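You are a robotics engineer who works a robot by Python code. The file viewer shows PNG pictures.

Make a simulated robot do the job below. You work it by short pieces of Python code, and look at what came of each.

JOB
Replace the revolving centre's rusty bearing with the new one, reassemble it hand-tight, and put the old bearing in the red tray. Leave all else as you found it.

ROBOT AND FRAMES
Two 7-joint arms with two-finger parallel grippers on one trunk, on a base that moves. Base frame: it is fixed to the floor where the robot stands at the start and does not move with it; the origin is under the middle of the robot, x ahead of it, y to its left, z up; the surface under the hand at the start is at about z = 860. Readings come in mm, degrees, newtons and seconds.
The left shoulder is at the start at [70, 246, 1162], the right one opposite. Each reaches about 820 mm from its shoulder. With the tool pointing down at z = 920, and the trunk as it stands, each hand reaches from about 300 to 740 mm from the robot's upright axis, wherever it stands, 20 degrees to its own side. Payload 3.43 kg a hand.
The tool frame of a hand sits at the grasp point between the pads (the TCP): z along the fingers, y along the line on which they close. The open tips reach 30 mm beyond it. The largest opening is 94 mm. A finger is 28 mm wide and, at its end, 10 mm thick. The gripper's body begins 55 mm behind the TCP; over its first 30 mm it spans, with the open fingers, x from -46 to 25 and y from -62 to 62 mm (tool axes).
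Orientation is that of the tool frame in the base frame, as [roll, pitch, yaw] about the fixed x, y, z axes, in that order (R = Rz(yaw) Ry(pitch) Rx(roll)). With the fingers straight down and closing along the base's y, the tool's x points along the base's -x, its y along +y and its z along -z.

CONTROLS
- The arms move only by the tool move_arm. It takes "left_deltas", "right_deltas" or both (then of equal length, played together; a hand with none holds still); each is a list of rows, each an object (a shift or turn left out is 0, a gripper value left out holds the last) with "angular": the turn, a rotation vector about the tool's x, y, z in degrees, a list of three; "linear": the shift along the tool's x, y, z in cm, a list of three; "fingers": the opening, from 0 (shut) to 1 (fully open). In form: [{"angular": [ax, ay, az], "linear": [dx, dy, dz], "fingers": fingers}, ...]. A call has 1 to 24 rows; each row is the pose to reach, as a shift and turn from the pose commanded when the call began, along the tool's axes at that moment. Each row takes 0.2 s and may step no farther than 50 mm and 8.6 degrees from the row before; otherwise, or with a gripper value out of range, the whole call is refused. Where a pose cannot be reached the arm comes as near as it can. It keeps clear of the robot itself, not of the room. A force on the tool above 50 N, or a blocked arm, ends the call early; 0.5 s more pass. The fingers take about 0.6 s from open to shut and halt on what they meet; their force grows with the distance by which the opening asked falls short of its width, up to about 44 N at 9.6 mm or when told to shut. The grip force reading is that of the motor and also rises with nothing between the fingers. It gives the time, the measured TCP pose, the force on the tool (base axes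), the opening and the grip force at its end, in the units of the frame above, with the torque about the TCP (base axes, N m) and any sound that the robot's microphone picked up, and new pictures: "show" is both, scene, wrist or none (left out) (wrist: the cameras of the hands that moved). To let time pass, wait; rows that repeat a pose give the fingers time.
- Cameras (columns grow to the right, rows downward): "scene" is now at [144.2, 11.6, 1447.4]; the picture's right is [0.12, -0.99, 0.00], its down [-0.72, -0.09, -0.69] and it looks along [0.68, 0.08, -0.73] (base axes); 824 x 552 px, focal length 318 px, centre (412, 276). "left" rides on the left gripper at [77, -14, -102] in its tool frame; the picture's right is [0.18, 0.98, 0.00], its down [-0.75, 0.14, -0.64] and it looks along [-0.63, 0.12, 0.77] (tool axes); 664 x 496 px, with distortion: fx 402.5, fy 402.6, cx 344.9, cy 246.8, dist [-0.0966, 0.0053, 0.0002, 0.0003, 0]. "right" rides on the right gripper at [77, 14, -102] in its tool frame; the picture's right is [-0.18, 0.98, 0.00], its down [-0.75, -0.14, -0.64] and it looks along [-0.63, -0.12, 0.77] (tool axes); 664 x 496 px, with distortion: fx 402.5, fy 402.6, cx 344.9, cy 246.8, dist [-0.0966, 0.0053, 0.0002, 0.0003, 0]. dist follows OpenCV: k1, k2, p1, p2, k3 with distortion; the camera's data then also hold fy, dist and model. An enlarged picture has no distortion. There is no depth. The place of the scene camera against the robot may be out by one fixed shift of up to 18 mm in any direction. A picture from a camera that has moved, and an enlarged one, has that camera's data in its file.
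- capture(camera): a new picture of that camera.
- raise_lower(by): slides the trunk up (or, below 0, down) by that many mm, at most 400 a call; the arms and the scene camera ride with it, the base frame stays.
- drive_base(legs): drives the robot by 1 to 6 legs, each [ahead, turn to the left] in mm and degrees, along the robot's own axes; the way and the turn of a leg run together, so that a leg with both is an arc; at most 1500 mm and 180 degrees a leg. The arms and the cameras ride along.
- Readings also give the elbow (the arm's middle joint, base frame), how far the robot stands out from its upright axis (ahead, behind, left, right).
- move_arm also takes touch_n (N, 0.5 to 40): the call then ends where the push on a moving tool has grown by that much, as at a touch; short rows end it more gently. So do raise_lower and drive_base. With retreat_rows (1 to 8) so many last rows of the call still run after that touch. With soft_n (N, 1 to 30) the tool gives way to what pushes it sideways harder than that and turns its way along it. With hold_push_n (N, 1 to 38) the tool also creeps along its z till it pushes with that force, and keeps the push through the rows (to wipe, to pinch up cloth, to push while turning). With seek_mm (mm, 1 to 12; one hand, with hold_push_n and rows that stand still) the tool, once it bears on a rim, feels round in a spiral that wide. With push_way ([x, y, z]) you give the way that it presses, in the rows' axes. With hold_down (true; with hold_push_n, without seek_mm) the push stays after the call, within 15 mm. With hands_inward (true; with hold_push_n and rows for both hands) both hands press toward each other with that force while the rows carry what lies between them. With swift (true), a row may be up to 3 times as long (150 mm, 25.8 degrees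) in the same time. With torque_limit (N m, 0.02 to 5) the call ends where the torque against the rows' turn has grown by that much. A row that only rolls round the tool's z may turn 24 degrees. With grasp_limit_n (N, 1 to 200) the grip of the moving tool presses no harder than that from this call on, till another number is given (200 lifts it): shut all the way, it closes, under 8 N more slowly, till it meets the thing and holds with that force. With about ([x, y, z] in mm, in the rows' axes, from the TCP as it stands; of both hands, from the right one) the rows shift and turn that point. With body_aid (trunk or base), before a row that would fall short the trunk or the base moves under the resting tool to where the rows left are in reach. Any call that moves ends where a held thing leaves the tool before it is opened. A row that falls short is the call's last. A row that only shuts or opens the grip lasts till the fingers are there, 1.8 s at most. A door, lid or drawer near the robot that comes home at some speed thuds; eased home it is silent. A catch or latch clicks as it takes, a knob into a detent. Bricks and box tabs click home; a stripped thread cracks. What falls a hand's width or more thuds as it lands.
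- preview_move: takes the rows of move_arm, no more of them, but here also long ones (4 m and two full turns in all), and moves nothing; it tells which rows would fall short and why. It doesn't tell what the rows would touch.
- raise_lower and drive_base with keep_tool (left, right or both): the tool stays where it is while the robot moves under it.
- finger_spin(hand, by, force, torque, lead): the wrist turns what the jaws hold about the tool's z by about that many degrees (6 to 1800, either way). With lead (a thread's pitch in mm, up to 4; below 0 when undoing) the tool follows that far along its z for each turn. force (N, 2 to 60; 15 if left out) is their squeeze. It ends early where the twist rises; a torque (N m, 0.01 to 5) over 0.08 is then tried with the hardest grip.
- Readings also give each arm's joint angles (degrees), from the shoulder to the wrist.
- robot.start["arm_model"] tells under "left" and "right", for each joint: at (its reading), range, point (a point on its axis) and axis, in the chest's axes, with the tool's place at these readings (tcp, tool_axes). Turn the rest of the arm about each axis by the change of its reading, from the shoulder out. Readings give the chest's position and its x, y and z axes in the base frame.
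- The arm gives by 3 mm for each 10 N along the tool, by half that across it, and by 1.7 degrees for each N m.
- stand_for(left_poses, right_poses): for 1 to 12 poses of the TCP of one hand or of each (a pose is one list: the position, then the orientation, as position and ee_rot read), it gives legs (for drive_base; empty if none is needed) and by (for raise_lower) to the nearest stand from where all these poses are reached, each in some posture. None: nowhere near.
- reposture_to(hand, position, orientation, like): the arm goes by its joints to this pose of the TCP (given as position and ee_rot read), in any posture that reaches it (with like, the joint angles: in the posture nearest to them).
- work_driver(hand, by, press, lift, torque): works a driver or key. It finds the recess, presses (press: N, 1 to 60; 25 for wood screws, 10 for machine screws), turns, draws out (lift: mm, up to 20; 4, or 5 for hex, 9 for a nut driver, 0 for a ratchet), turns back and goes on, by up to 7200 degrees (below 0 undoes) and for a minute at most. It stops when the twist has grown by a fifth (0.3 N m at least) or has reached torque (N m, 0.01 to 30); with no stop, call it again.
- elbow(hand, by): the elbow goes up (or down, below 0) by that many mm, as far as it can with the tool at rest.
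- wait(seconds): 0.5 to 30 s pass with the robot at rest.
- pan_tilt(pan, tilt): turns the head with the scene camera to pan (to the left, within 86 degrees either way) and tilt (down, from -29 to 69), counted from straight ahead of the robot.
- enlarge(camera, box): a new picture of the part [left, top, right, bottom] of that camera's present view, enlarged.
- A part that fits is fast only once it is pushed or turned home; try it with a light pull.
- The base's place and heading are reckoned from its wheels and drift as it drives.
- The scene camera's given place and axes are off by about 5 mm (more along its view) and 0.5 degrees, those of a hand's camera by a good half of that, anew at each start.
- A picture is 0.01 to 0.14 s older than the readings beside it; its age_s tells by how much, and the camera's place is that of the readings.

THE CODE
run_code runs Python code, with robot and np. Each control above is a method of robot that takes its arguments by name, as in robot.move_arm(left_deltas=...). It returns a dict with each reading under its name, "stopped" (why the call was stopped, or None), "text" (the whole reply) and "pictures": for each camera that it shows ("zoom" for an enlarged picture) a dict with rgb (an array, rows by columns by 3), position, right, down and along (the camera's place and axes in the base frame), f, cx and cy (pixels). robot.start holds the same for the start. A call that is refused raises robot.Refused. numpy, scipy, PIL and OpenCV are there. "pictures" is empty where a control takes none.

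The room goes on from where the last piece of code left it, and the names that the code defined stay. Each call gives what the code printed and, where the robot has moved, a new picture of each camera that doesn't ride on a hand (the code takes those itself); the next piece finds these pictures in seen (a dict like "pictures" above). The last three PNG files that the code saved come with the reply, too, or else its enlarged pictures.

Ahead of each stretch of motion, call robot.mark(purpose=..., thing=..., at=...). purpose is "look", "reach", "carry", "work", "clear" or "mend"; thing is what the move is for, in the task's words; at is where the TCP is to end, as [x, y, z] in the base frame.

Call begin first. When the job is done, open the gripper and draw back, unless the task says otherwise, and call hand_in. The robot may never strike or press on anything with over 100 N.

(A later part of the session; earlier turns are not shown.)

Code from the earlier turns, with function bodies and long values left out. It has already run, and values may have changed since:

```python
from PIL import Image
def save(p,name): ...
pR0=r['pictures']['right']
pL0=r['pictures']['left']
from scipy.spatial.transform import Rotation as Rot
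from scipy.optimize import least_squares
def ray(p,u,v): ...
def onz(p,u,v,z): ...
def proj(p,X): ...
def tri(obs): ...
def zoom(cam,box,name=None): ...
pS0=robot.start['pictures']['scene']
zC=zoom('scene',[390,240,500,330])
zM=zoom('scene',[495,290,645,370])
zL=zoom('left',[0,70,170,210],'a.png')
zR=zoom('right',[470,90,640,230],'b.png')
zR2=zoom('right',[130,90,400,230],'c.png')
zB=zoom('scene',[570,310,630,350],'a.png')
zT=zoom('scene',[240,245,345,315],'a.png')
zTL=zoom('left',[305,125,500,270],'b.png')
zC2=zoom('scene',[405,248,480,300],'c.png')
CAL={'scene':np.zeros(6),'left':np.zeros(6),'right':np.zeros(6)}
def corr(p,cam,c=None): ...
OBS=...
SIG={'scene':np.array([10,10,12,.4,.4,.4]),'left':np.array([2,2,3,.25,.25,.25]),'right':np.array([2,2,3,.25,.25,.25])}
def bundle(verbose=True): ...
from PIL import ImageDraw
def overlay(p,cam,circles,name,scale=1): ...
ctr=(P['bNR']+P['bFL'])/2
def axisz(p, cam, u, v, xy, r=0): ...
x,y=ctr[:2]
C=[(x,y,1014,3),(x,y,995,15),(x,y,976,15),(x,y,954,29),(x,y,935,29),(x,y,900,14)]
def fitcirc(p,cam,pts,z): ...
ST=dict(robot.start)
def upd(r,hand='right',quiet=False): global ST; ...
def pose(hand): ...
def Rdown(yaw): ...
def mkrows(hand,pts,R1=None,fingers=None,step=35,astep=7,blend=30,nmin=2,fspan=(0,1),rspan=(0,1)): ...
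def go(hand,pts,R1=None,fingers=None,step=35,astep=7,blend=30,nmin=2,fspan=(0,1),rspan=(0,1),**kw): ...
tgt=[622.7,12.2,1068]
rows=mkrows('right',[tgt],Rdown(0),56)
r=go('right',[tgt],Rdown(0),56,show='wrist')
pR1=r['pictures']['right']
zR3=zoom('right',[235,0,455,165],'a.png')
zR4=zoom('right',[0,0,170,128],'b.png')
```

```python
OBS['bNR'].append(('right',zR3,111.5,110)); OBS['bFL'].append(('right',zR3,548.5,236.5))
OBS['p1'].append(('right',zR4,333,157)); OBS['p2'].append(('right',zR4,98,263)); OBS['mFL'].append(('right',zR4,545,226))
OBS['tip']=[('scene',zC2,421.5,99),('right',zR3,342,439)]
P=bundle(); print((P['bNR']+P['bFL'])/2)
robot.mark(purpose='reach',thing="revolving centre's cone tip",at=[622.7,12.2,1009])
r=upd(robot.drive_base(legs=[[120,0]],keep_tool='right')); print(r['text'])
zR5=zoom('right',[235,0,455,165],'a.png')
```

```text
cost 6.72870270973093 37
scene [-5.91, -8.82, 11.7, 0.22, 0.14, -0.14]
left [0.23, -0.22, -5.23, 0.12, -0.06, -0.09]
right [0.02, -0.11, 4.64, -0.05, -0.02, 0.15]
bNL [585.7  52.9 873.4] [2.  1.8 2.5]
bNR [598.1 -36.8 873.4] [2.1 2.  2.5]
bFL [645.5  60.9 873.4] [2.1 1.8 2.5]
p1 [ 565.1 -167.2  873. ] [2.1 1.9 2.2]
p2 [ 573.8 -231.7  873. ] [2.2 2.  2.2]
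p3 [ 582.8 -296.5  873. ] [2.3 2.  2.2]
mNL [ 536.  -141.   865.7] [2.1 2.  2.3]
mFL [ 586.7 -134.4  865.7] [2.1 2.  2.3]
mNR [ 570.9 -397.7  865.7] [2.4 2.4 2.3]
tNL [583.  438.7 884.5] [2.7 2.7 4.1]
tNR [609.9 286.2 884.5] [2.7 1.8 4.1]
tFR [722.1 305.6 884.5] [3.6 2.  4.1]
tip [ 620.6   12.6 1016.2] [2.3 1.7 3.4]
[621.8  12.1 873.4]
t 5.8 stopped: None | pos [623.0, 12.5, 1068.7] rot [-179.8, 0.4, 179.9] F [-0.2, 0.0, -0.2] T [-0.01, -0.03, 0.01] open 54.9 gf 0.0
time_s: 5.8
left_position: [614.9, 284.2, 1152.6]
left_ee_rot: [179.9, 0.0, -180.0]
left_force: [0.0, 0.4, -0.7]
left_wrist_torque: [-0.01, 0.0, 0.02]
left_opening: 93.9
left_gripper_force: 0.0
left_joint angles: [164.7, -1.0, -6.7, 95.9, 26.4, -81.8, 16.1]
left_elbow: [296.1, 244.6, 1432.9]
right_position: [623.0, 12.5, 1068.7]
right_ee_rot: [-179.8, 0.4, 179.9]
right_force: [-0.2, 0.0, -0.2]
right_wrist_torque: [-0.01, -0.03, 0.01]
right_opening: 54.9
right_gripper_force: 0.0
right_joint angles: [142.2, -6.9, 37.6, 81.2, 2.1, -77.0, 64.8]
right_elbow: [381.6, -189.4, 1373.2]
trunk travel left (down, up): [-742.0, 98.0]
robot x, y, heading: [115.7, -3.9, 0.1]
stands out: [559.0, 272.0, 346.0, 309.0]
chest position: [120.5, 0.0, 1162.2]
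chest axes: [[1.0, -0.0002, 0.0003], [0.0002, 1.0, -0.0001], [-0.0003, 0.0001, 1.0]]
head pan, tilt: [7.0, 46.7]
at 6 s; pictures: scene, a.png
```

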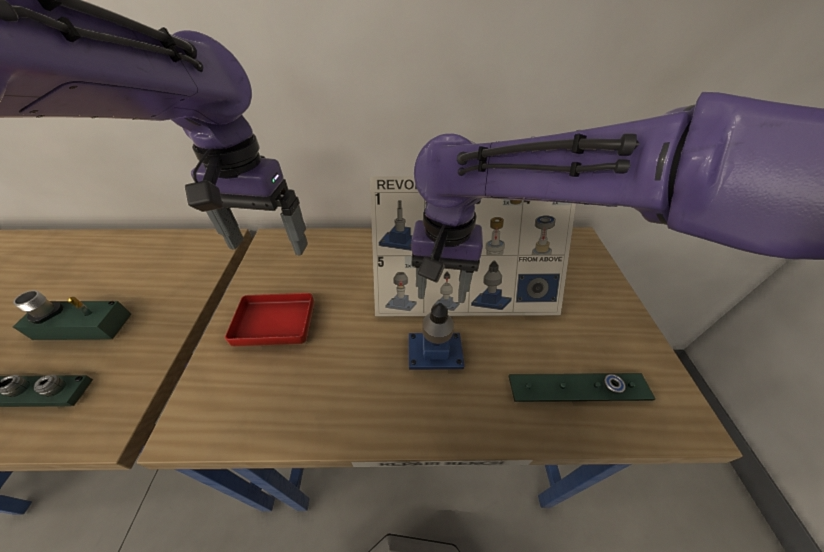

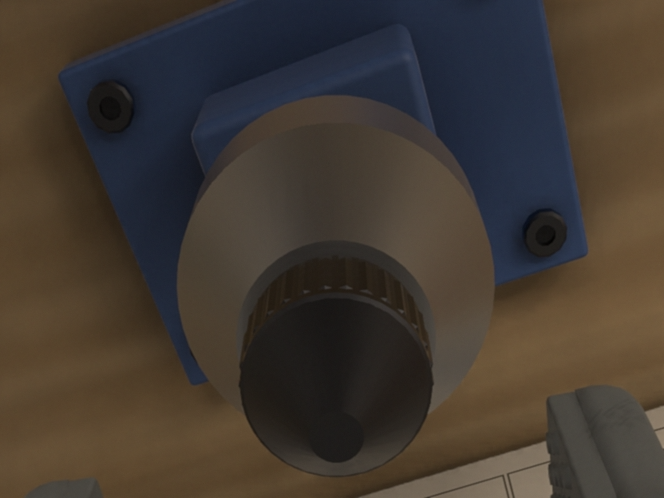

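```python
CAMT={'right':(np.array([77,14,-102.]),np.array([[-0.184,0.983,0],[-0.753,-0.141,-0.643],[-0.632,-0.118,0.766]]).T),
      'left':(np.array([77,-14,-102.]),np.array([[0.184,0.983,0],[-0.753,0.141,-0.643],[-0.632,0.118,0.766]]).T)}
def tcp_from_cam(p,hand):
    t,Mt=CAMT[hand]; M=np.stack([p['right'],p['down'],p['along']],1)
    R=Rot.from_matrix(M@Mt.T); return np.array(p['position'])-R.apply(t),np.round(R.as_euler('xyz',degrees=True),2).tolist()
for p in (pR0,zR,pR1,zR3,zR4,zR5): print(tcp_from_cam(p,'right'))
print(tcp_from_cam(pL0,'left'))
pL1=robot.capture(camera='left')['pictures']['left']; print(tcp_from_cam(pL1,'left')); save(pL1,'c.png')
zC3=zoom('scene',[380,270,500,375],'a.png'); print(zC3['position'])
zM2=zoom('scene',[500,355,665,420],'b.png')
```

```text
(array([ 468.3, -154.4, 1128.8]), [-179.95, -0.02, 179.98])
(array([ 468.3, -154.4, 1128.8]), [-179.95, -0.02, 179.98])
(array([ 622.5,   11.2, 1069.3]), [-179.8, 0.27, 179.83])
(array([ 622.5,   11.2, 1069.3]), [-179.8, 0.27, 179.83])
(array([ 622.5,   11.2, 1069.3]), [-179.8, 0.27, 179.83])
(array([ 623.2,   12.7, 1069.2]), [-179.86, 0.3, 179.87])
(array([ 496.1,  284.1, 1150. ]), [-179.99, 0.01, -179.98])
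(array([ 615.8,  284.3, 1151.4]), [-179.92, -0.07, -179.97])
[ 263.7   11.7 1447.7]
at 6 s; pictures: c.png, a.png, b.png
```

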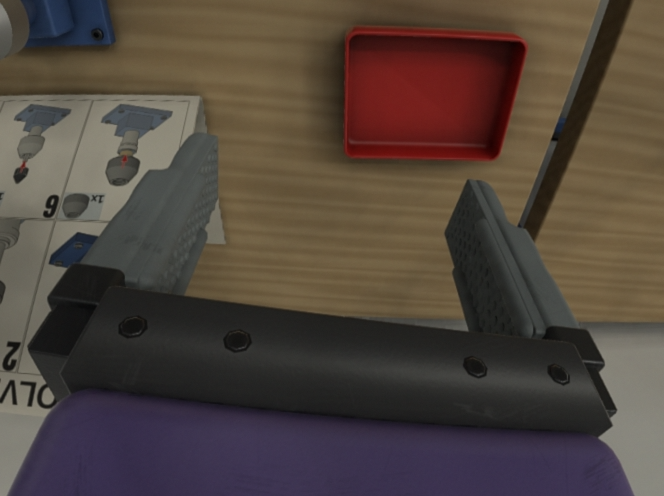

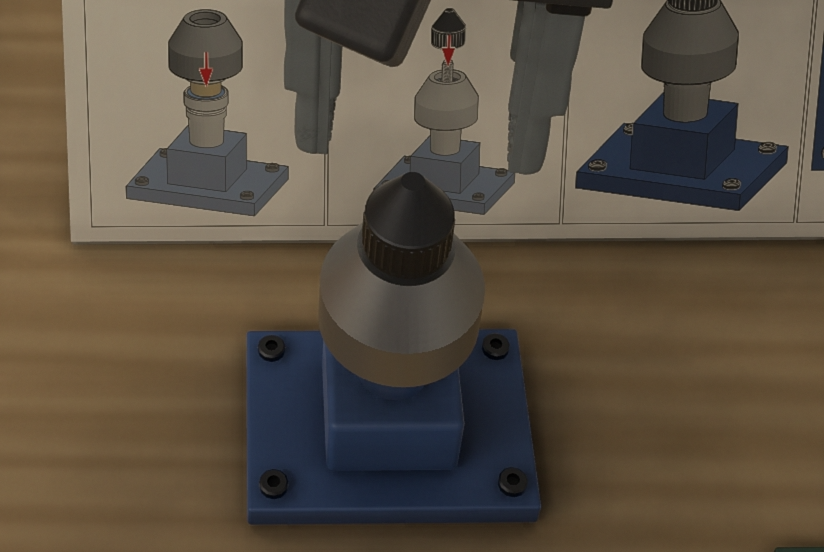

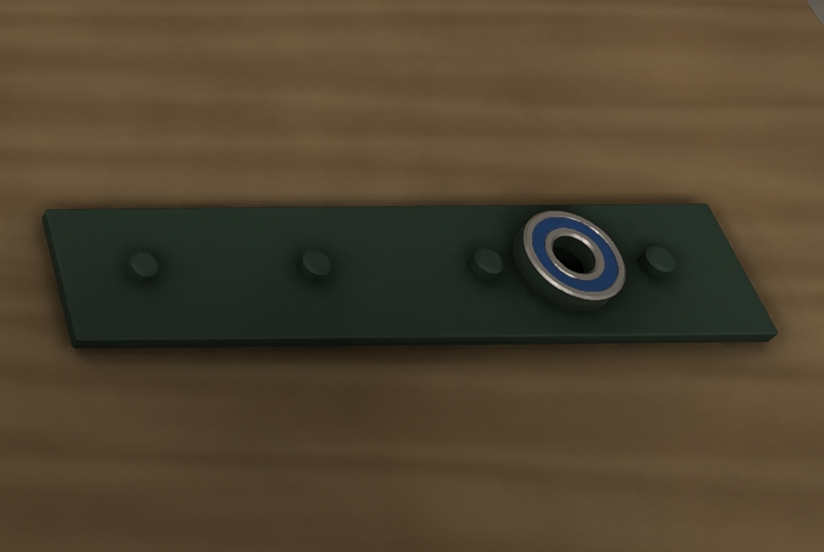

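```python
zF1=zoom('right',[180,145,330,300],'a.png')
zF2=zoom('right',[380,115,530,270],'b.png')
zF3=zoom('scene',[405,262,485,330],'c.png')
```

```text
at 6 s; pictures: a.png, b.png, c.png
```

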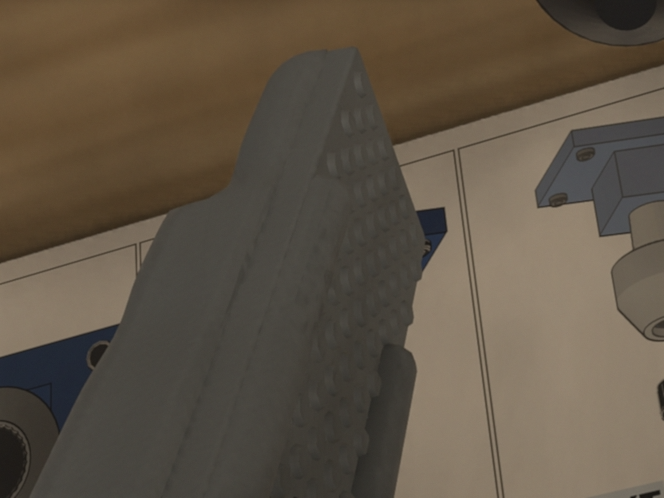

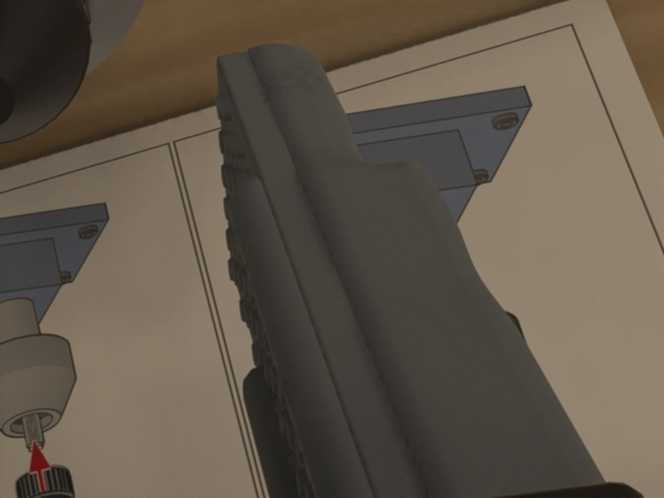

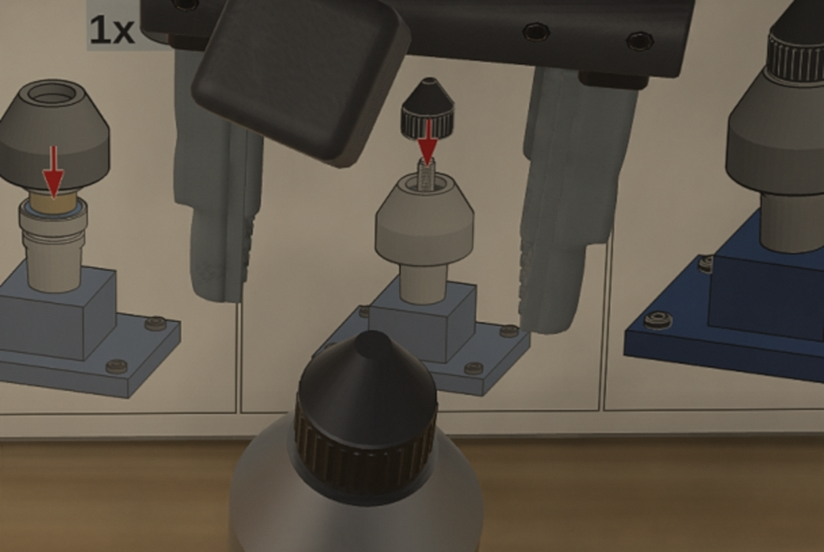

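```python
def orth(M):
    U,_,Vt=np.linalg.svd(M); return U@Vt
for h in CAMT: CAMT[h]=(CAMT[h][0],orth(CAMT[h][1]))
STN={}
def addstn(name,cam,p,pre=False,read=None,sig=0.9):
    if cam=='scene':
        STN[name]=dict(cam=cam,pos=np.array(p['position'],float),R=orth(np.stack([p['right'],p['down'],p['along']],1)),pre=pre,sig=0.5,sa=0.03)
    else:
        pos,e=tcp_from_cam(p,cam); R=Rot.from_euler('xyz',e,degrees=True)
        if read is not None:
            pos=(pos+np.array(read[0]))/2; R=Rot.concatenate([R,Rot.from_euler('xyz',read[1],degrees=True)]).mean(); sig=sig/1.3
        STN[name]=dict(cam=cam,pos=pos,R=R.as_matrix(),pre=pre,sig=sig,sa=0.06)
addstn('S0','scene',pS0,True); addstn('S1','scene',zC3)
addstn('R0','right',pR0,True,([469.6,-152.9,1129.3],[-180,-.1,180])); addstn('R1','right',pR1,True,([622.7,14.3,1068.2],[-179.7,.3,179.9])); addstn('R2','right',zR5,False,([623,12.5,1068.7],[-179.8,.4,179.9]))
addstn('L0','left',pL0,True,([495,283.9,1152.6],[179.9,0,180])); addstn('L1','left',pL1,False,([614.9,284.2,1152.6],[179.9,0,180]))
def stn_of(p):
    for n,l in dict(S0=[zC,zM,zT,zC2],L0=[zL,zTL],R0=[zR,zR2],R1=[zR3,zR4]).items():
        if any(p is q for q in l): return n
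OB={n:[(stn_of(p),p,u,v) for c,p,u,v in l] for n,l in OBS.items()}
for n,uv in dict(bNL=(273.5,483),bNR=(513.5,480.5),bFL=(271.5,346),tip=(412,181)).items(): OB[n].append(('S1',zC3,*uv))
OB['bFR']=[('S1',zC3,496.5,344.5),('S0',zC,486,322)]
for n,uv in dict(p1=(145,264),p2=(317,262),p3=(489,261),mNL=(75,341),mFL=(47,209),mNR=(778,333)).items(): OB[n].append(('S1',zM2,*uv))
OB['p4']=[('S1',zM2,661,259),('S0',zM,644,281)]
OB['nb']=[('S1',zM2,574,255),('S0',zB,372,272)]
for n,uv in dict(bNR=(109.5,108),bFL=(545.5,234.5),tip=(337.5,436.5)).items(): OB[n].append(('R2',zR5,*uv))
GROUPS=[['bNL','bNR','bFL','bFR'],['p1','p2','p3','p4'],['mNL','mFL','mNR'],['tNL','tNR','tFR']]
# finger corners: (viewing station, hand station, picture,u,v, sx, sy, opening)
FO=[('R2','R2',zF1,357,47,1,-1,54.9),('R2','R2',zF1,423,240,-1,-1,54.9),('R2','R2',zF2,218,55,1,1,54.9),
('R0','R0',zR2,212,274,1,-1,93.9),('R0','R0',zR2,274,415,-1,-1,93.9),('R0','R0',zR,47,135,1,1,93.9),('R0','R0',zR,41,365,-1,1,93.9),
('S1','R2',zF3,242,302,1,1,54.9),('S1','R2',zF3,521,331,1,-1,54.9),
('L0','L0',zTL,550,188,1,1,93.9),('L0','L0',zTL,468,372,-1,1,93.9),('L0','L0',pL0,217.5,136,1,-1,93.9)]
SOL={}
def campose(sn,sol=None):
    sol=sol or SOL; s=STN[sn]; pos,R=stnpose(sn,sol); c=sol['cal'][s['cam']]
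    if s['cam']!='scene':
        t,Mt=CAMT[s['cam']]; pos=pos+R@t; R=R@Mt
    return pos+R@c[:3],R@Rot.from_rotvec(np.radians(c[3:])).as_matrix()
def stnpose(sn,sol=None):
    sol=sol or SOL; s=STN[sn]; d=sol['st'].get(sn,np.zeros(6))
    pos=s['pos']+d[:3]; R=Rot.from_rotvec(np.radians(d[3:])).as_matrix()@s['R']
    if s['pre']:
        D=Rot.from_euler('z',sol['drift'][2],degrees=True).as_matrix(); pos=D@pos+[*sol['drift'][:2],0]; R=D@R
    return pos,R
def withpose(p,cp):
    q=dict(p); q['position']=cp[0]; q['right'],q['down'],q['along']=cp[1].T; return q
def V(sn,p): return withpose(p,campose(sn))
def bundle2(show=None):
    global SOL
    names=list(OB); cams=list(CAL); sts=list(STN)
    def unpack(x):
        i=0; sol={}
        sol['cal']={c:x[6*k:6*k+6] for k,c in enumerate(cams)}; i=18
        sol['drift']=x[i:i+3]; sol['fin']=x[i+3:i+6]; i+=6
        sol['st']={s:x[i+6*k:i+6*k+6] for k,s in enumerate(sts)}; i+=6*len(sts)
        sol['P']=dict(zip(names,x[i:].reshape(-1,3))); return sol
    s0=dict(cal=CAL,drift=np.zeros(3),st={})
    X0=[tri([(withpose(p,campose(sn,s0)),u,v) for sn,p,u,v in OB[n]])[0] for n in names]
    def f(x):
        sol=unpack(x); P=sol['P']; cp={s:campose(s,sol) for s in sts}; r=[]
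        for n in names:
            w=3 if n[0]=='t' and n!='tip' else 1.2
            for sn,p,u,v in OB[n]: r+=list((proj(withpose(p,cp[sn]),P[n])[0]-[u,v])/w)
        w,e,zt=sol['fin']
        for vs,hs,p,u,v,sx,sy,o in FO:
            pos,R=stnpose(hs,sol); X=pos+R@np.array([sx*w,sy*(o/2+e),zt])
            r+=list((proj(withpose(p,cp[vs]),X)[0]-[u,v])/(2 if sx>0 else 4))
        r+=[(w-14)/1,(e-.5)/.7,(zt-30)/0.7]
        for c in cams: r+=list(sol['cal'][c]/SIG[c])
        r+=list(sol['drift']/[1.5,1,0.1])
        for s in sts: r+=list(sol['st'][s][:3]/STN[s]['sig'])+list(sol['st'][s][3:]/STN[s]['sa'])
        for g in GROUPS:
            zs=np.array([P[n][2] for n in g if n in P]); r+=list((zs-zs.mean())/0.1)
        r+=list(((P['bNR']+P['bFL'])/2-P['tip'])[:2]/0.2)+list(((P['bNL']+P['bFR'])/2-P['tip'])[:2]/0.2)
        return np.array(r)
    x0=np.concatenate([CAL[c] for c in cams]+[np.zeros(3),[14,.5,30],np.zeros(6*len(sts))]+X0)
    s=least_squares(f,x0,loss='soft_l1',f_scale=2)
    SOL=unpack(s.x); sd=unpack(np.sqrt(np.diag(np.linalg.inv(s.jac.T@s.jac))))
    for c in cams: CAL[c]=SOL['cal'][c]
    print('cost',s.cost,len(s.fun)-len(s.x),'max',np.abs(s.fun).max(),np.abs(s.fun).argmax(),'fin',SOL['fin'],'drift',SOL['drift'])
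    for c in cams: print(c,np.round(CAL[c],2).tolist(),np.round(sd['cal'][c],2).tolist())
    for n in (show or names): print(n,SOL['P'][n],sd['P'][n])
    for sn in sts[-7:]: print(sn,stnpose(sn)[0],SOL['st'][sn][:3])
bundle2()
```

```text
cost 14.140855043385763 96 max 2.0113323780365993 137 fin [13.7  0.8 30. ] drift [ 0.1 -0.4 -0. ]
scene [-6.56, -5.04, 9.04, 0.53, 0.03, -0.15] [1.4, 2.3, 1.9, 0.21, 0.12, 0.1]
left [1.2, -1.91, -6.03, -0.0, 0.05, -0.17] [0.64, 0.7, 1.3, 0.17, 0.16, 0.13]
right [-0.45, 1.02, 3.58, 0.22, 0.07, 0.15] [0.29, 0.55, 1.04, 0.13, 0.11, 0.09]
bNL [584.7  53.8 874.2] [0.8 0.6 1.5]
bNR [597.2 -35.7 874.2] [0.8 0.7 1.5]
bFL [644.4  61.9 874.2] [0.9 0.6 1.5]
p1 [ 564.5 -166.5  873. ] [1.  0.8 1.5]
p2 [ 573.3 -231.   873. ] [1.  1.  1.5]
p3 [ 582.  -295.5  873. ] [1.1 1.2 1.5]
mNL [ 535.1 -140.   865.8] [1.  0.8 1.6]
mFL [ 586.  -133.6  865.8] [0.9 0.8 1.6]
mNR [ 570.1 -397.2  865.8] [1.3 1.6 1.6]
tNL [580.9 439.6 886.9] [2.2 2.1 3.2]
tNR [607.5 287.  886.9] [2.2 1.2 3.2]
tFR [720.1 307.  886.9] [3.  1.4 3.2]
tip [ 620.7   13.2 1015.7] [0.8 0.6 1.2]
bFR [656.6 -27.5 874.2] [0.9 0.7 1.5]
p4 [ 590.6 -359.7  873. ] [1.2 1.4 1.5]
nb [ 586.2 -325.6  877.2] [2.2 2.1 3.1]
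S0 [ 144.3   11.  1447.3] [-0.  -0.1 -0.1]
S1 [ 263.7   11.9 1447.8] [0.  0.2 0.1]
R0 [ 468.9 -154.1 1128.9] [-0.1  0.1 -0.1]
R1 [ 622.8   12.  1068.5] [ 0.1 -0.1 -0.2]
R2 [ 623.    12.5 1069. ] [-0.1 -0.1  0.1]
L0 [ 495.8  283.5 1151.6] [0.  0.1 0.3]
L1 [ 615.3  284.3 1152. ] [ 0. -0.  0.]
at 6 s; pictures: none, as the robot has not moved
```

```python
BEL={'right':(stnpose('R2')[0],Rot.from_matrix(stnpose('R2')[1])),'left':(stnpose('L1')[0],Rot.from_matrix(stnpose('L1')[1]))}
def meas(hand): return np.array(ST[hand+'_position'],float),Rot.from_euler('xyz',ST[hand+'_ee_rot'],degrees=True)
def pose(hand): return BEL[hand]
def rebel(hand):
    p=robot.capture(camera=hand)['pictures'][hand]; a,e=tcp_from_cam(p,hand); b,R=meas(hand)
    BEL[hand]=((a+b)/2,Rot.concatenate([R,Rot.from_euler('xyz',e,degrees=True)]).mean()); print('belief',BEL[hand][0],BEL[hand][1].as_euler('xyz',degrees=True),'cam',a); return p
def go(hand,pts,R1=None,fingers=None,step=35,astep=7,blend=30,nmin=2,fspan=(0,1),rspan=(0,1),extra=None,**kw):
    rows=mkrows(hand,pts,R1,fingers,step,astep,blend,nmin,fspan,rspan)
    for f in (extra or []):
        row=dict(rows[-1]); 
        if f is not None: row['fingers']=f/94.
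        rows.append(row)
    r=upd(robot.move_arm(**{hand+'_deltas':rows},**kw),hand)
    if r['stopped'] is None: BEL[hand]=(np.array(pts[-1],float),R1 if R1 is not None else BEL[hand][1])
    else: rebel(hand)
    return r
def stn(name,hand,p): addstn(name,hand,p,False,(ST[hand+'_position'],ST[hand+'_ee_rot']))
def axz(q,u,v,xy,r=0):
    o,d=ray(q,u,v); w=o[:2]-np.array(xy[:2]); a=d[:2]@d[:2]; b=w@d[:2]
    t=-b/a; dist=np.linalg.norm(w+t*d[:2])
    if r>dist: t-=np.sqrt((r*r-dist*dist)/a)
    return round(float(o[2]+t*d[2]),1),round(float(dist),1)
def ovl(q,circles,name):
    im=Image.fromarray(q['rgb']); d=ImageDraw.Draw(im); t=np.linspace(0,2*np.pi,60,endpoint=False)
    for (x,y,z,r) in circles:
        for u,v in proj(q,np.stack([x+r*np.cos(t),y+r*np.sin(t),z+0*t],1)): d.ellipse([u-.6,v-.6,u+.6,v+.6],fill=(0,255,0))
    im.save(name)
AX=SOL['P']['tip'][:2].copy()
for n,(uv,r) in dict(capcone=((415,220),15),knurlbot=((413,282),15.3),capbot=((413,293),15),hcone=((400,419),29),hbot=((395,490),29),shbot=((387,538),14)).items(): print(n,axz(V('S0',zC2),*uv,AX,r))
for n,(uv,r) in dict(capcone=((337,290),15),knurlbot=((337,256),15.3),htop=((337,241),17),hcone=((330,122),29),hbot=((330,95),29)).items(): print(n,axz(V('R2',zR5),*uv,AX,r))
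robot.mark(purpose='reach',thing="revolving centre's cone tip",at=[*AX,1012.5])
r=go('right',[[*AX,1012.5]],Rdown(0),44,step=20,show='wrist'); pR3=r['pictures']['right']; stn('R3','right',pR3); print(tcp_from_cam(pR3,'right'))
zR6=zoom('right',[230,70,480,260])
x,y=AX
C=[(x,y,1015.7,3),(x,y,998.5,15),(x,y,980,17),(x,y,958.5,29),(x,y,937.5,29)]
ovl(V('R3',zR6),C,'a.png'); save(zR6,'b.png')
```

```text
capcone (998.7, 1.0)
knurlbot (982.4, 1.8)
capbot (979.1, 2.0)
hcone (958.6, 2.0)
hbot (937.6, 2.5)
shbot (904.9, 1.9)
capcone (998.5, 0.1)
knurlbot (984.0, 0.2)
htop (982.1, 0.3)
hcone (958.8, 1.2)
hbot (938.1, 1.2)
t 7.5 stopped: None | pos [617.5, 14.8, 1013.8] rot [179.9, 0.2, -179.9] F [-0.1, 0.4, 0.1] T [-0.02, 0.01, 0.02] open 43.0 gf 0.0
(array([ 618.1,   13.7, 1013. ]), [179.9, 0.08, 179.86])
at 8 s; pictures: scene, a.png, b.png
```

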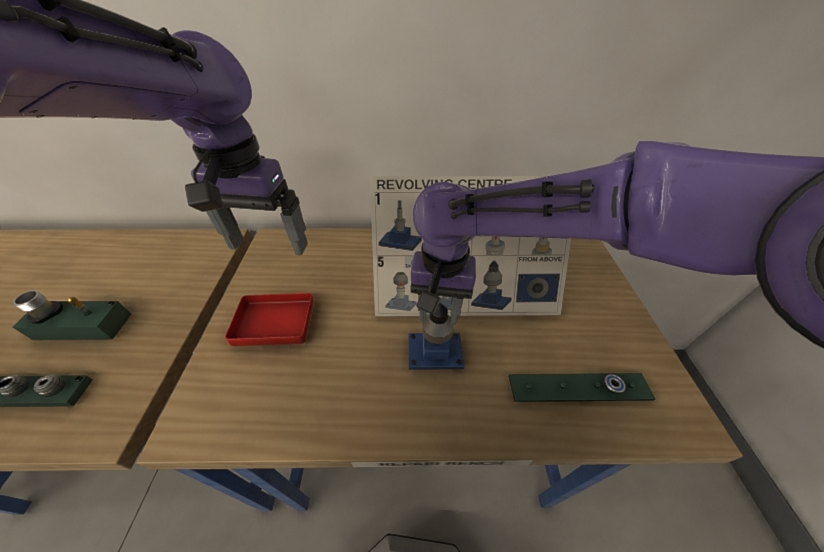

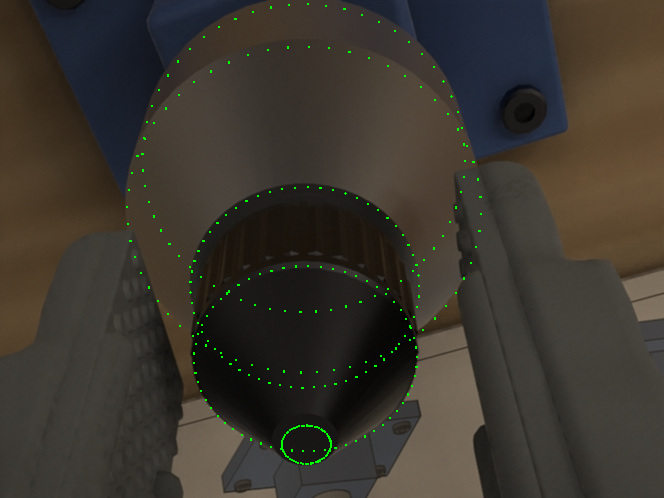

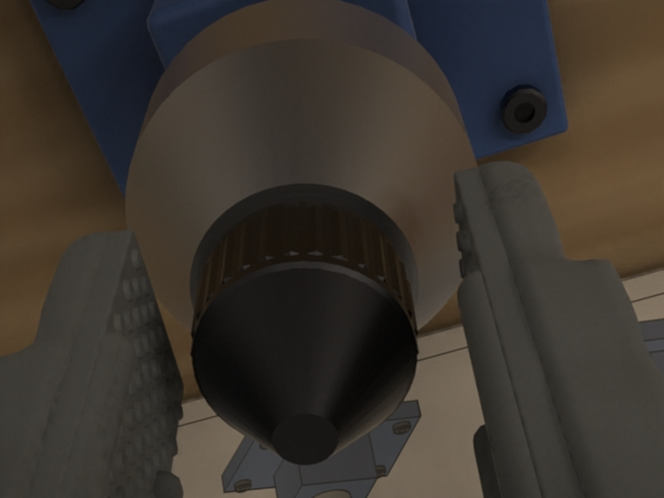

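```python
OB['tip'].append(('R3',zR6,305,438)); OB['bFL'].append(('R3',zR6,526,112.5))
FO+= [('R3','R3',zR6,133,232,1,-1,43.0),('R3','R3',zR6,454,173,1,1,43.0)]
bundle2(['tip','bFL'])
zF4=zoom('scene',[400,285,480,353],'a.png')
save(pR3,'b.png')
print(ST['right_joint angles'])
```

```text
cost 17.011519494739474 104 max 2.010857502445937 145 fin [13.7  0.8 30. ] drift [-0.2 -0.4 -0. ]
scene [-6.63, -4.95, 8.74, 0.52, 0.03, -0.15] [1.37, 2.24, 1.84, 0.21, 0.12, 0.1]
left [1.21, -1.84, -6.03, 0.02, 0.04, -0.16] [0.64, 0.69, 1.26, 0.17, 0.16, 0.13]
right [-0.31, 1.04, 3.63, 0.25, 0.02, 0.15] [0.27, 0.55, 0.99, 0.13, 0.1, 0.09]
tip [ 620.3   13.2 1015.7] [0.8 0.5 1.2]
bFL [643.9  62.  874.2] [0.8 0.5 1.5]
S1 [ 263.7   11.9 1447.8] [-0.   0.2  0.1]
R0 [ 468.6 -153.9 1129. ] [-0.1  0.2 -0. ]
R1 [ 622.4   12.1 1068.5] [-0.  -0.2 -0.2]
R2 [ 622.6   12.5 1069. ] [-0.5 -0.1  0. ]
L0 [ 495.4  283.6 1151.6] [-0.   0.1  0.3]
L1 [ 615.3  284.3 1152. ] [ 0.  0. -0.]
R3 [ 618.4   14.1 1013.4] [ 0.6 -0.1 -0. ]
[138.4, -8.9, 35.4, 84.4, -1.7, -67.6, 62.3]
at 8 s; pictures: a.png, b.png
```

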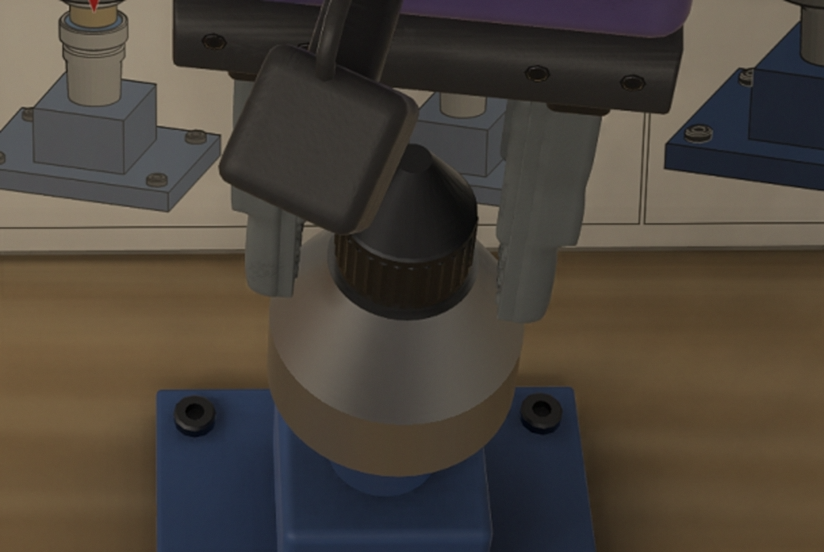

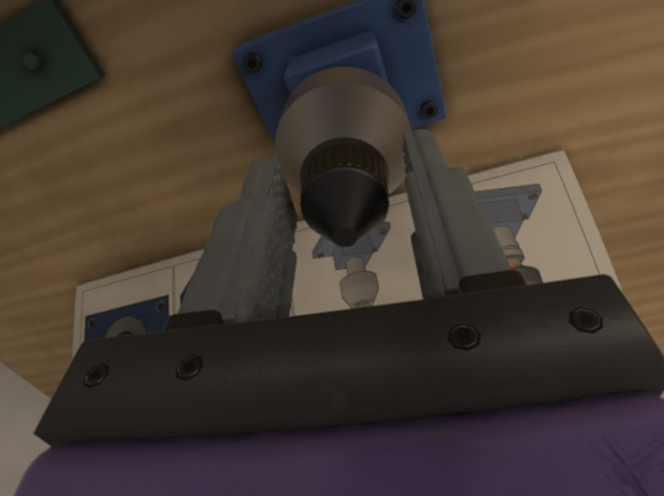

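```python
AX=SOL['P']['tip'][:2].copy()
BEL['right']=(stnpose('R3')[0],Rdown(0))
r=go('right',[[*AX,1013.4]],Rdown(0),None,extra=[0],show='wrist'); pR4=r['pictures']['right']; stn('R4','right',pR4); print(tcp_from_cam(pR4,'right'))
zR7=zoom('right',[230,70,480,260],'a.png')
print(r['text'])
```

```text
t 8.4 stopped: None | pos [620.3, 13.2, 1012.9] rot [179.9, 0.1, -179.9] F [-0.1, 1.0, 0.1] T [0.02, 0.0, 0.0] open 29.4 gf 44.2
(array([ 619.1,   11.7, 1013.1]), [179.89, -0.0, 179.96])
time_s: 8.4
left_position: [614.6, 285.7, 1150.4]
left_ee_rot: [179.9, 0.0, -180.0]
left_force: [-0.3, 0.1, 0.7]
left_wrist_torque: [0.01, 0.0, -0.03]
left_opening: 93.9
left_gripper_force: 0.1
left_joint angles: [164.7, -1.0, -6.7, 95.9, 26.4, -81.8, 16.1]
left_elbow: [296.1, 244.6, 1432.9]
right_position: [620.3, 13.2, 1012.9]
right_ee_rot: [179.9, 0.1, -179.9]
right_force: [-0.1, 1.0, 0.1]
right_wrist_torque: [0.02, 0.0, 0.0]
right_opening: 29.4
right_gripper_force: 44.2
right_joint angles: [138.2, -8.8, 35.3, 84.2, -1.7, -67.6, 62.1]
right_elbow: [396.3, -185.0, 1354.5]
right joints allow a turn about the tool's z of: [40.0, -310.0]
trunk travel left (down, up): [-742.0, 98.0]
robot x, y, heading: [115.6, -3.9, 0.1]
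stands out: [558.0, 272.0, 347.0, 309.0]
chest position: [120.6, 0.5, 1162.2]
chest axes: [[1.0, 0.0, 0.0002], [0.0, 1.0, -0.0006], [-0.0002, 0.0006, 1.0]]
head pan, tilt: [7.0, 46.7]
at 8 s; pictures: scene, a.png
```

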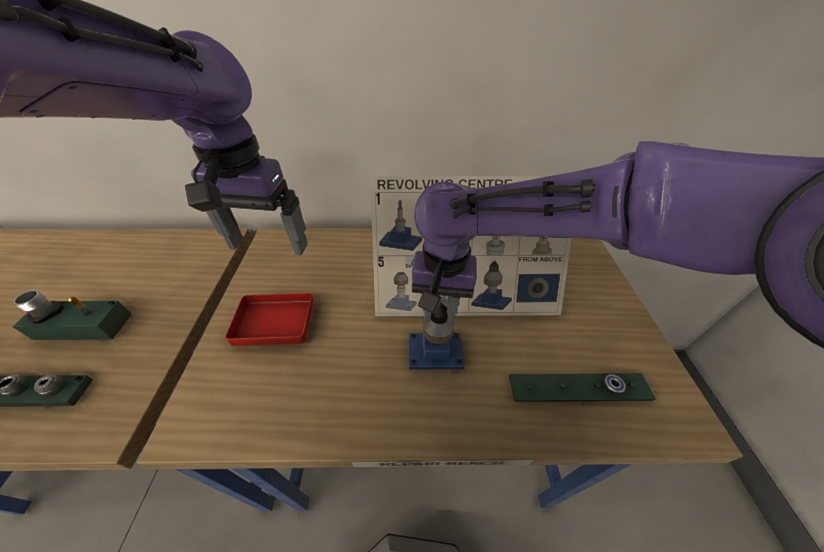

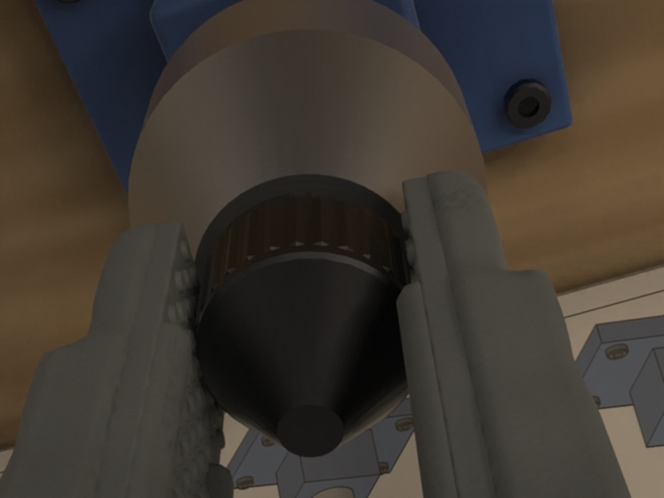

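```python
OB['tip'].append(('R4',zR7,310,431)); OB['bFL'].append(('R4',zR7,530,106))
print('sheet top-left',tri([(V('S0',pS0),381,150),(V('S1',seen['scene']),371,177)]))
robot.mark(purpose='work',thing="revolving centre's cone tip (unscrew)",at=[*AX,1020])
r=upd(robot.finger_spin(hand='right',by=-720,force=25,torque=1.5,lead=-1.5)); print(r['text'])
pR5=rebel('right'); stn('R5','right',pR5)
zR8=zoom('right',[230,70,480,260],'a.png'); save(pR5,'b.png')
zF5=zoom('scene',[400,285,480,353],'c.png')
```

```text
sheet top-left (array([ 847.7,  174.7, 1119.8]), [0.9, 0.9])
t 35.7 stopped: None | pos [621.2, 13.7, 1016.3] rot [179.9, 0.4, 0.5] F [-0.4, 0.2, -0.8] T [-0.04, 0.0, 0.0] open 45.4 gf 0.1
    left_mean force: [0.23, -0.65, 0.03]
    right_mean force: [-0.08, 0.27, -0.53]
time_s: 35.7
left_position: [616.7, 284.0, 1151.4]
left_ee_rot: [179.9, 0.0, -180.0]
left_force: [0.0, -0.3, -0.5]
left_mean force: [0.23, -0.65, 0.03]
left_wrist_torque: [0.01, 0.01, 0.02]
left_opening: 93.9
left_gripper_force: 0.1
left_joint angles: [164.7, -1.0, -6.7, 95.9, 26.4, -81.8, 16.1]
left_elbow: [296.1, 244.6, 1432.9]
right_position: [621.2, 13.7, 1016.3]
right_ee_rot: [179.9, 0.4, 0.5]
right_force: [-0.4, 0.2, -0.8]
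right_mean force: [-0.08, 0.27, -0.53]
right_wrist_torque: [-0.04, 0.0, 0.0]
right_opening: 45.4
right_gripper_force: 0.1
right_joint angles: [108.2, 12.6, 75.2, 83.3, -40.3, -98.7, -83.3]
right_elbow: [465.2, -279.6, 1244.5]
trunk travel left (down, up): [-742.0, 98.0]
robot x, y, heading: [115.6, -3.9, 0.1]
stands out: [606.0, 272.0, 346.0, 351.0]
chest position: [120.9, -0.1, 1162.0]
chest axes: [[1.0, -0.0004, -0.0001], [0.0004, 1.0, 0.0], [0.0001, 0.0, 1.0]]
head pan, tilt: [7.0, 46.7]
fingers rolled: -720.0
strokes: 5
belief [ 621.3   13.  1016.9] [180.    0.5   0.5] cam [ 621.4   12.3 1017.6]
at 36 s; pictures: scene, a.png, b.png, c.png
```

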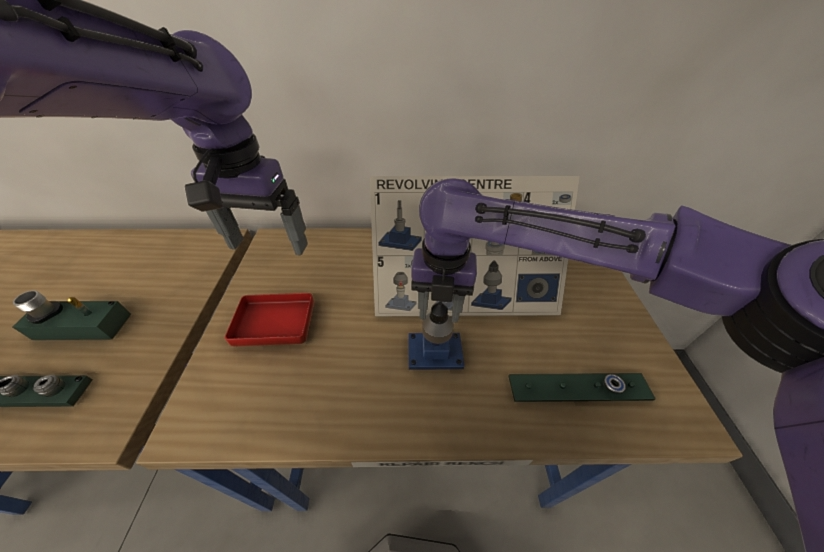

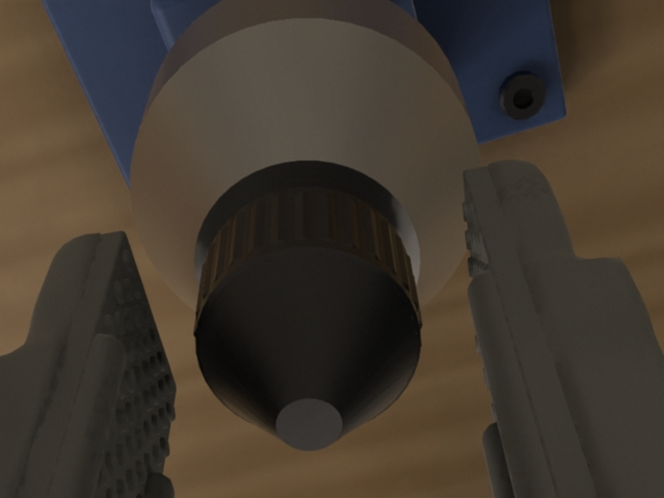

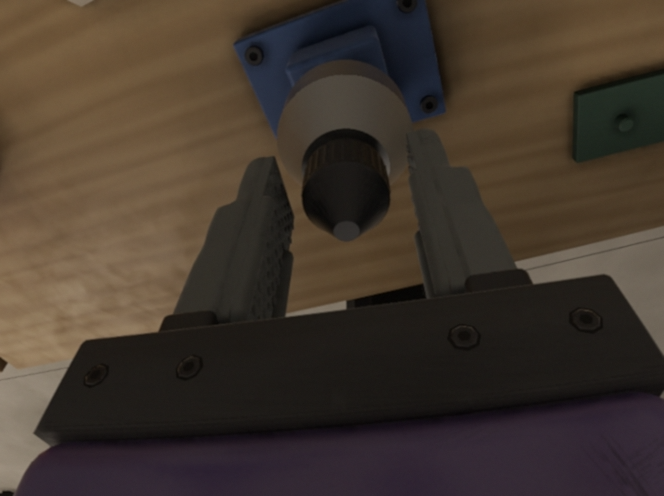

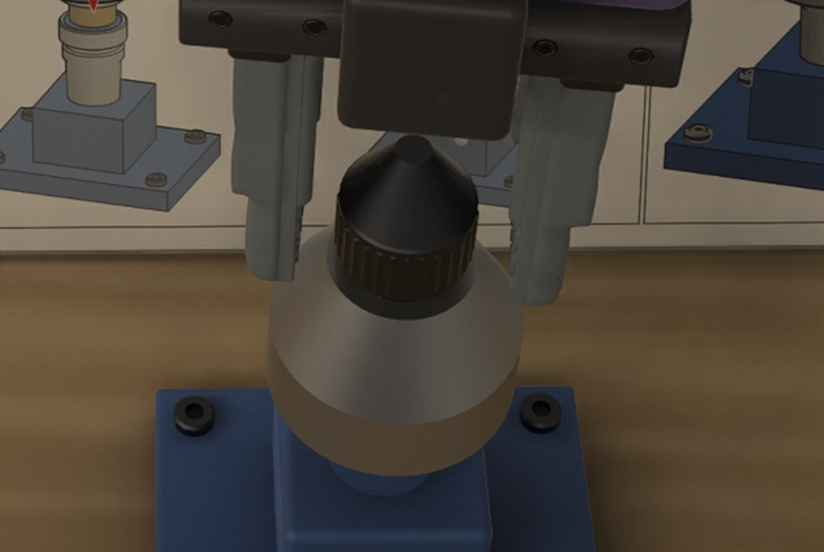

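```python
OB['bNR'].append(('R5',zR8,523.5,98)); OB['tip2']=[('R5',zR8,309.5,424),('S1',zF5,412,149)]
OB['tip'].append(('S1',zF4,411,159))
OB['bFL'].append(('S1',zF5,194.5,411)); OB['bFR'].append(('S1',zF5,541,408.5))
FO+=[('S1','R5',zF5,294,280,-1,-1,45.4),('S1','R5',zF5,513,302,-1,1,45.4),('S1','R3',zF4,293,297,1,1,43),('S1','R3',zF4,498,320,1,-1,43)]
bundle2(['tip','tip2','bFL'])
```

```text
cost 21.840776175547624 125 max 1.9924579095179171 169 fin [13.7  0.8 30. ] drift [-0.2 -0.4 -0. ]
scene [-6.08, -5.86, 8.96, 0.44, -0.01, -0.15] [1.25, 2.05, 1.75, 0.19, 0.11, 0.1]
left [1.19, -1.81, -5.98, 0.03, 0.05, -0.18] [0.63, 0.69, 1.16, 0.17, 0.15, 0.13]
right [-0.21, 0.97, 3.75, 0.22, 0.0, 0.14] [0.25, 0.53, 0.85, 0.12, 0.1, 0.09]
tip [ 620.3   13.1 1015.7] [0.5 0.4 0.9]
tip2 [ 620.6   13.  1018.7] [0.7 0.5 1.1]
bFL [644.   61.9 874.1] [0.5 0.4 1.2]
R1 [ 622.3   12.  1068.6] [-0.  -0.2 -0.1]
R2 [ 622.6   12.4 1069.1] [-0.5 -0.2  0.2]
L0 [ 495.4  283.6 1151.6] [-0.   0.1  0.3]
L1 [ 615.3  284.3 1152. ] [-0.  0. -0.]
R3 [ 618.4   13.9 1013.5] [ 0.6 -0.3  0.1]
R4 [ 620.2   13.  1012.5] [ 0.5  0.6 -0.4]
R5 [ 620.8   12.8 1017. ] [-0.4 -0.2  0.1]
at 36 s; pictures: none, as the robot has not moved
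```

```python
AX=SOL['P']['tip'][:2].copy()
r=upd(robot.finger_spin(hand='right',by=-1800,force=20,torque=1.0,lead=-1.5)); print(r['text'][-900:])
pR6=rebel('right'); stn('R6','right',pR6)
zR9=zoom('right',[230,70,480,260],'a.png'); save(pR6,'b.png')
zF6=zoom('scene',[400,285,480,353],'c.png')
```

```text
t 81.8 stopped: it has come off its thread and is still held | pos [621.5, 12.6, 1025.1] rot [-179.9, 0.1, 110.1] F [-1.0, 0.7, -1.0] T [0.02, 0.01, -0.03] open 29.1 gf 17.7
ft_ee_rot: [179.9, 0.0, -180.0]
left_force: [-0.2, 1.0, 0.9]
left_wrist_torque: [-0.03, 0.0, 0.0]
left_opening: 93.9
left_gripper_force: 0.1
left_joint angles: [164.7, -1.0, -6.7, 95.9, 26.4, -81.8, 16.1]
left_elbow: [296.5, 243.9, 1435.4]
right_position: [621.5, 12.6, 1025.1]
right_ee_rot: [-179.9, 0.1, 110.1]
right_force: [-1.0, 0.7, -1.0]
right_wrist_torque: [0.02, 0.01, -0.03]
right_opening: 29.1
right_gripper_force: 17.7
right_joint angles: [83.4, 12.2, 106.8, 83.5, -50.1, -132.1, -172.3]
right_elbow: [477.3, -278.3, 1137.6]
trunk travel left (down, up): [-743.0, 97.0]
robot x, y, heading: [115.6, -4.0, 0.1]
stands out: [559.0, 272.0, 346.0, 350.0]
chest position: [121.0, 0.0, 1161.8]
chest axes: [[1.0, -0.0003, -0.0002], [0.0003, 1.0, -0.0001], [0.0002, 0.0001, 1.0]]
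head pan, tilt: [7.0, 46.7]
fingers rolled: -1010.0
strokes: 7
stopped: it has come off its thread and is still held
belief [ 621.9   12.6 1025.9] [-179.9    0.1  110.1] cam [ 622.2   12.6 1026.7]
at 82 s; pictures: scene, a.png, b.png, c.png
```

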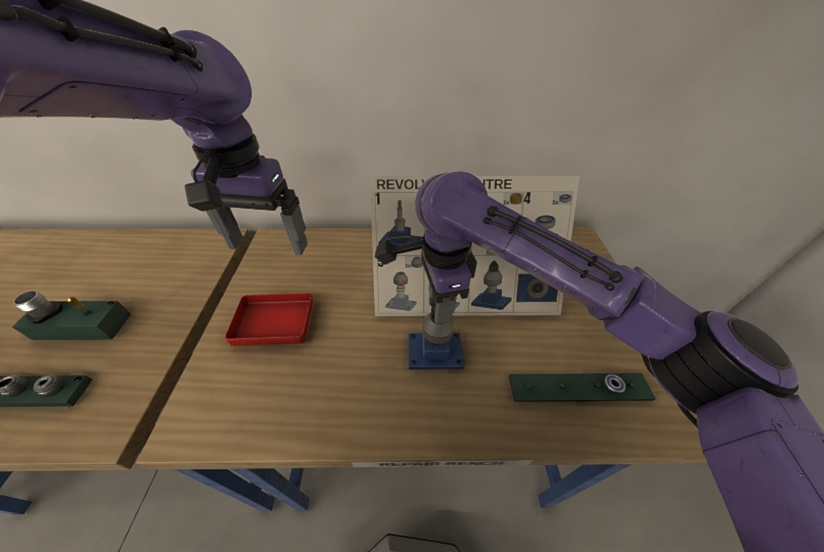

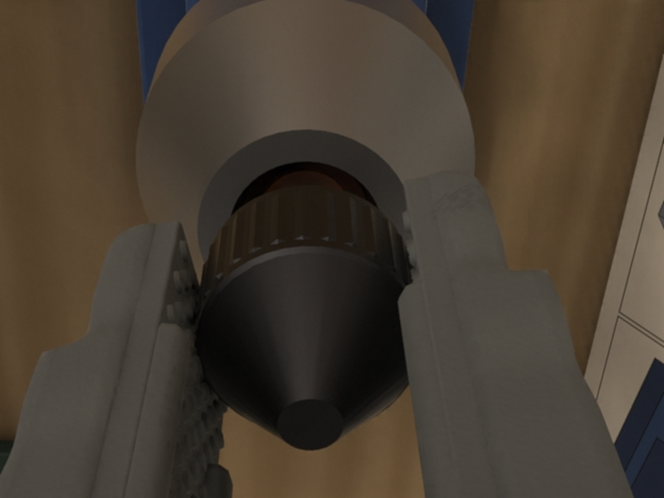

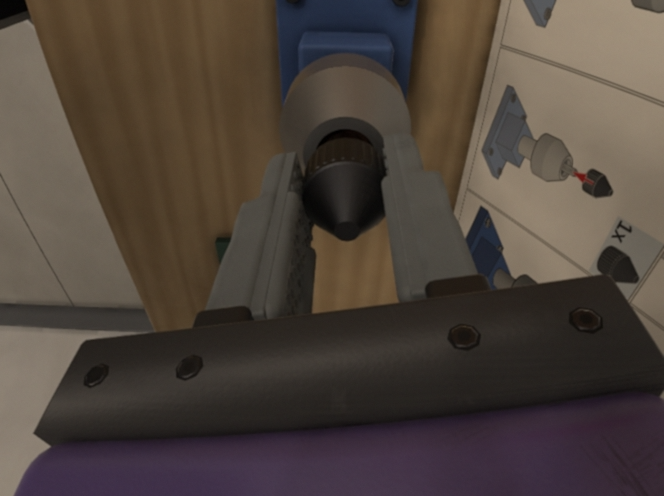

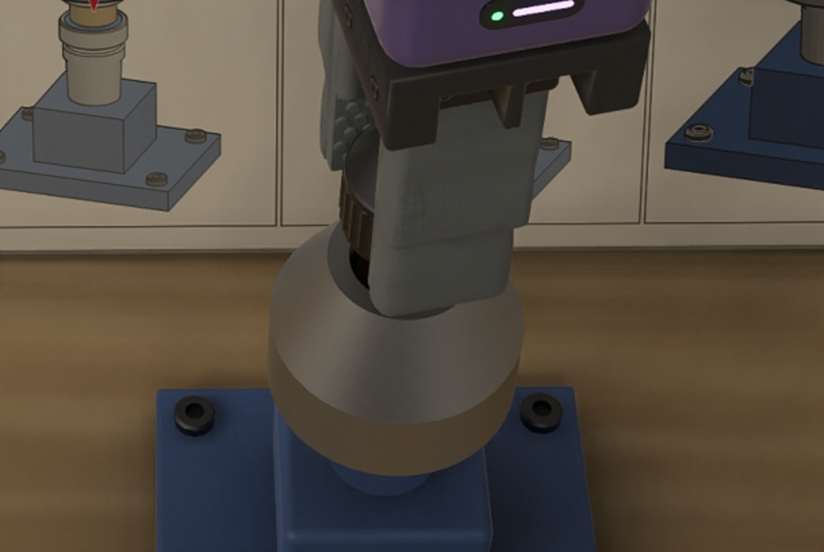

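```python
def mkrows(hand,pts,R1=None,fingers=None,step=35,astep=8.2,blend=30,nmin=2,fspan=(0,1),rspan=(0,1)):
    p0,R0=pose(hand); pts=[p0]+[np.array(p,float) for p in pts]
    path=[pts[0]]
    for i in range(1,len(pts)-1):
        a,b,c=pts[i-1],pts[i],pts[i+1]; la=np.linalg.norm(b-a); lc=np.linalg.norm(c-b)
        bl=blend[i-1] if isinstance(blend,(list,tuple)) else blend
        s=b+(a-b)/la*min(bl,la*0.5); e=b+(c-b)/lc*min(bl,lc*0.5)
        for t in np.linspace(0,1,12): path.append((1-t)**2*s+2*t*(1-t)*b+t*t*e)
    path.append(pts[-1]); path=np.array(path)
    S=np.r_[0,np.cumsum(np.linalg.norm(np.diff(path,axis=0),axis=1))]; L=S[-1]
    rv=(R0.inv()*R1).as_rotvec(degrees=True) if R1 is not None else np.zeros(3)
    f0=ST[hand+'_opening']/94.
    for n in range(nmin,25):
        t=np.arange(1,n+1)/n; s=0.25*t+0.75*(3*t*t-2*t**3)
        sr=np.clip((t-rspan[0])/(rspan[1]-rspan[0]),0,1)
        if np.diff(np.r_[0,s]).max()*L<=step and np.diff(np.r_[0,sr]).max()*np.linalg.norm(rv)<=max(astep,8.2): break
    rows=[]
    for si,ri in zip(s,sr):
        p=np.array([np.interp(si*L,S,path[:,k]) for k in range(3)])
        row={'linear':(R0.inv().apply(p-p0)/10).tolist(),'angular':(rv*ri).tolist()}
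        if fingers is not None:
            sf=np.clip((si-fspan[0])/(fspan[1]-fspan[0]),0,1)
            if sf>0: row['fingers']=float(np.clip(f0+(fingers/94.-f0)*sf,0,1))
        rows.append(row)
    return rows
PP=SOL['P']; CAPXY=((PP['p2']+PP['p3'])/2)[:2]; print(CAPXY,PP['p1'],PP['mNL'])
BEL['right']=(np.array([*AX,1025.9]),BEL['right'][1])
pts=[[*AX,1062],[600,-110,1062],[*CAPXY,975],[*CAPXY,915]]
rows=mkrows('right',pts,Rdown(125),blend=[15,50,40],rspan=(0.125,1))
pv=robot.preview_move(right_deltas=rows)['text']; print(len(rows),pv)
if 'every row' in pv:
    robot.mark(purpose='carry',thing="revolving centre's cone tip",at=[*CAPXY,898])
    r=go('right',pts,Rdown(125),blend=[15,50,40],rspan=(0.125,1))
    pR7=rebel('right'); stn('R7','right',pR7); save(pR7,'a.png'); print(ST['right_joint angles'])
    zF7=zoom('scene',[400,285,480,353],'c.png')
    zM3=zoom('scene',[500,330,665,420],'b.png')
```

```text
[ 577.1 -263.2] [ 564.  -166.6  873.2] [ 534.6 -140.   865.9]
24 every row is in reach
t 87.0 stopped: None | pos [578.6, -265.3, 914.7] rot [-179.9, 0.1, -54.8] F [-0.6, 0.1, -1.1] T [-0.01, 0.02, -0.01] open 29.2 gf 42.2
belief [ 578.2 -265.8  914.8] [-179.9    0.   -54.8] cam [ 577.9 -266.3  914.9]
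[91.5, 64.7, 79.4, 113.7, -63.4, -97.5, -46.4]
at 87 s; pictures: scene, a.png, c.png, b.png
```

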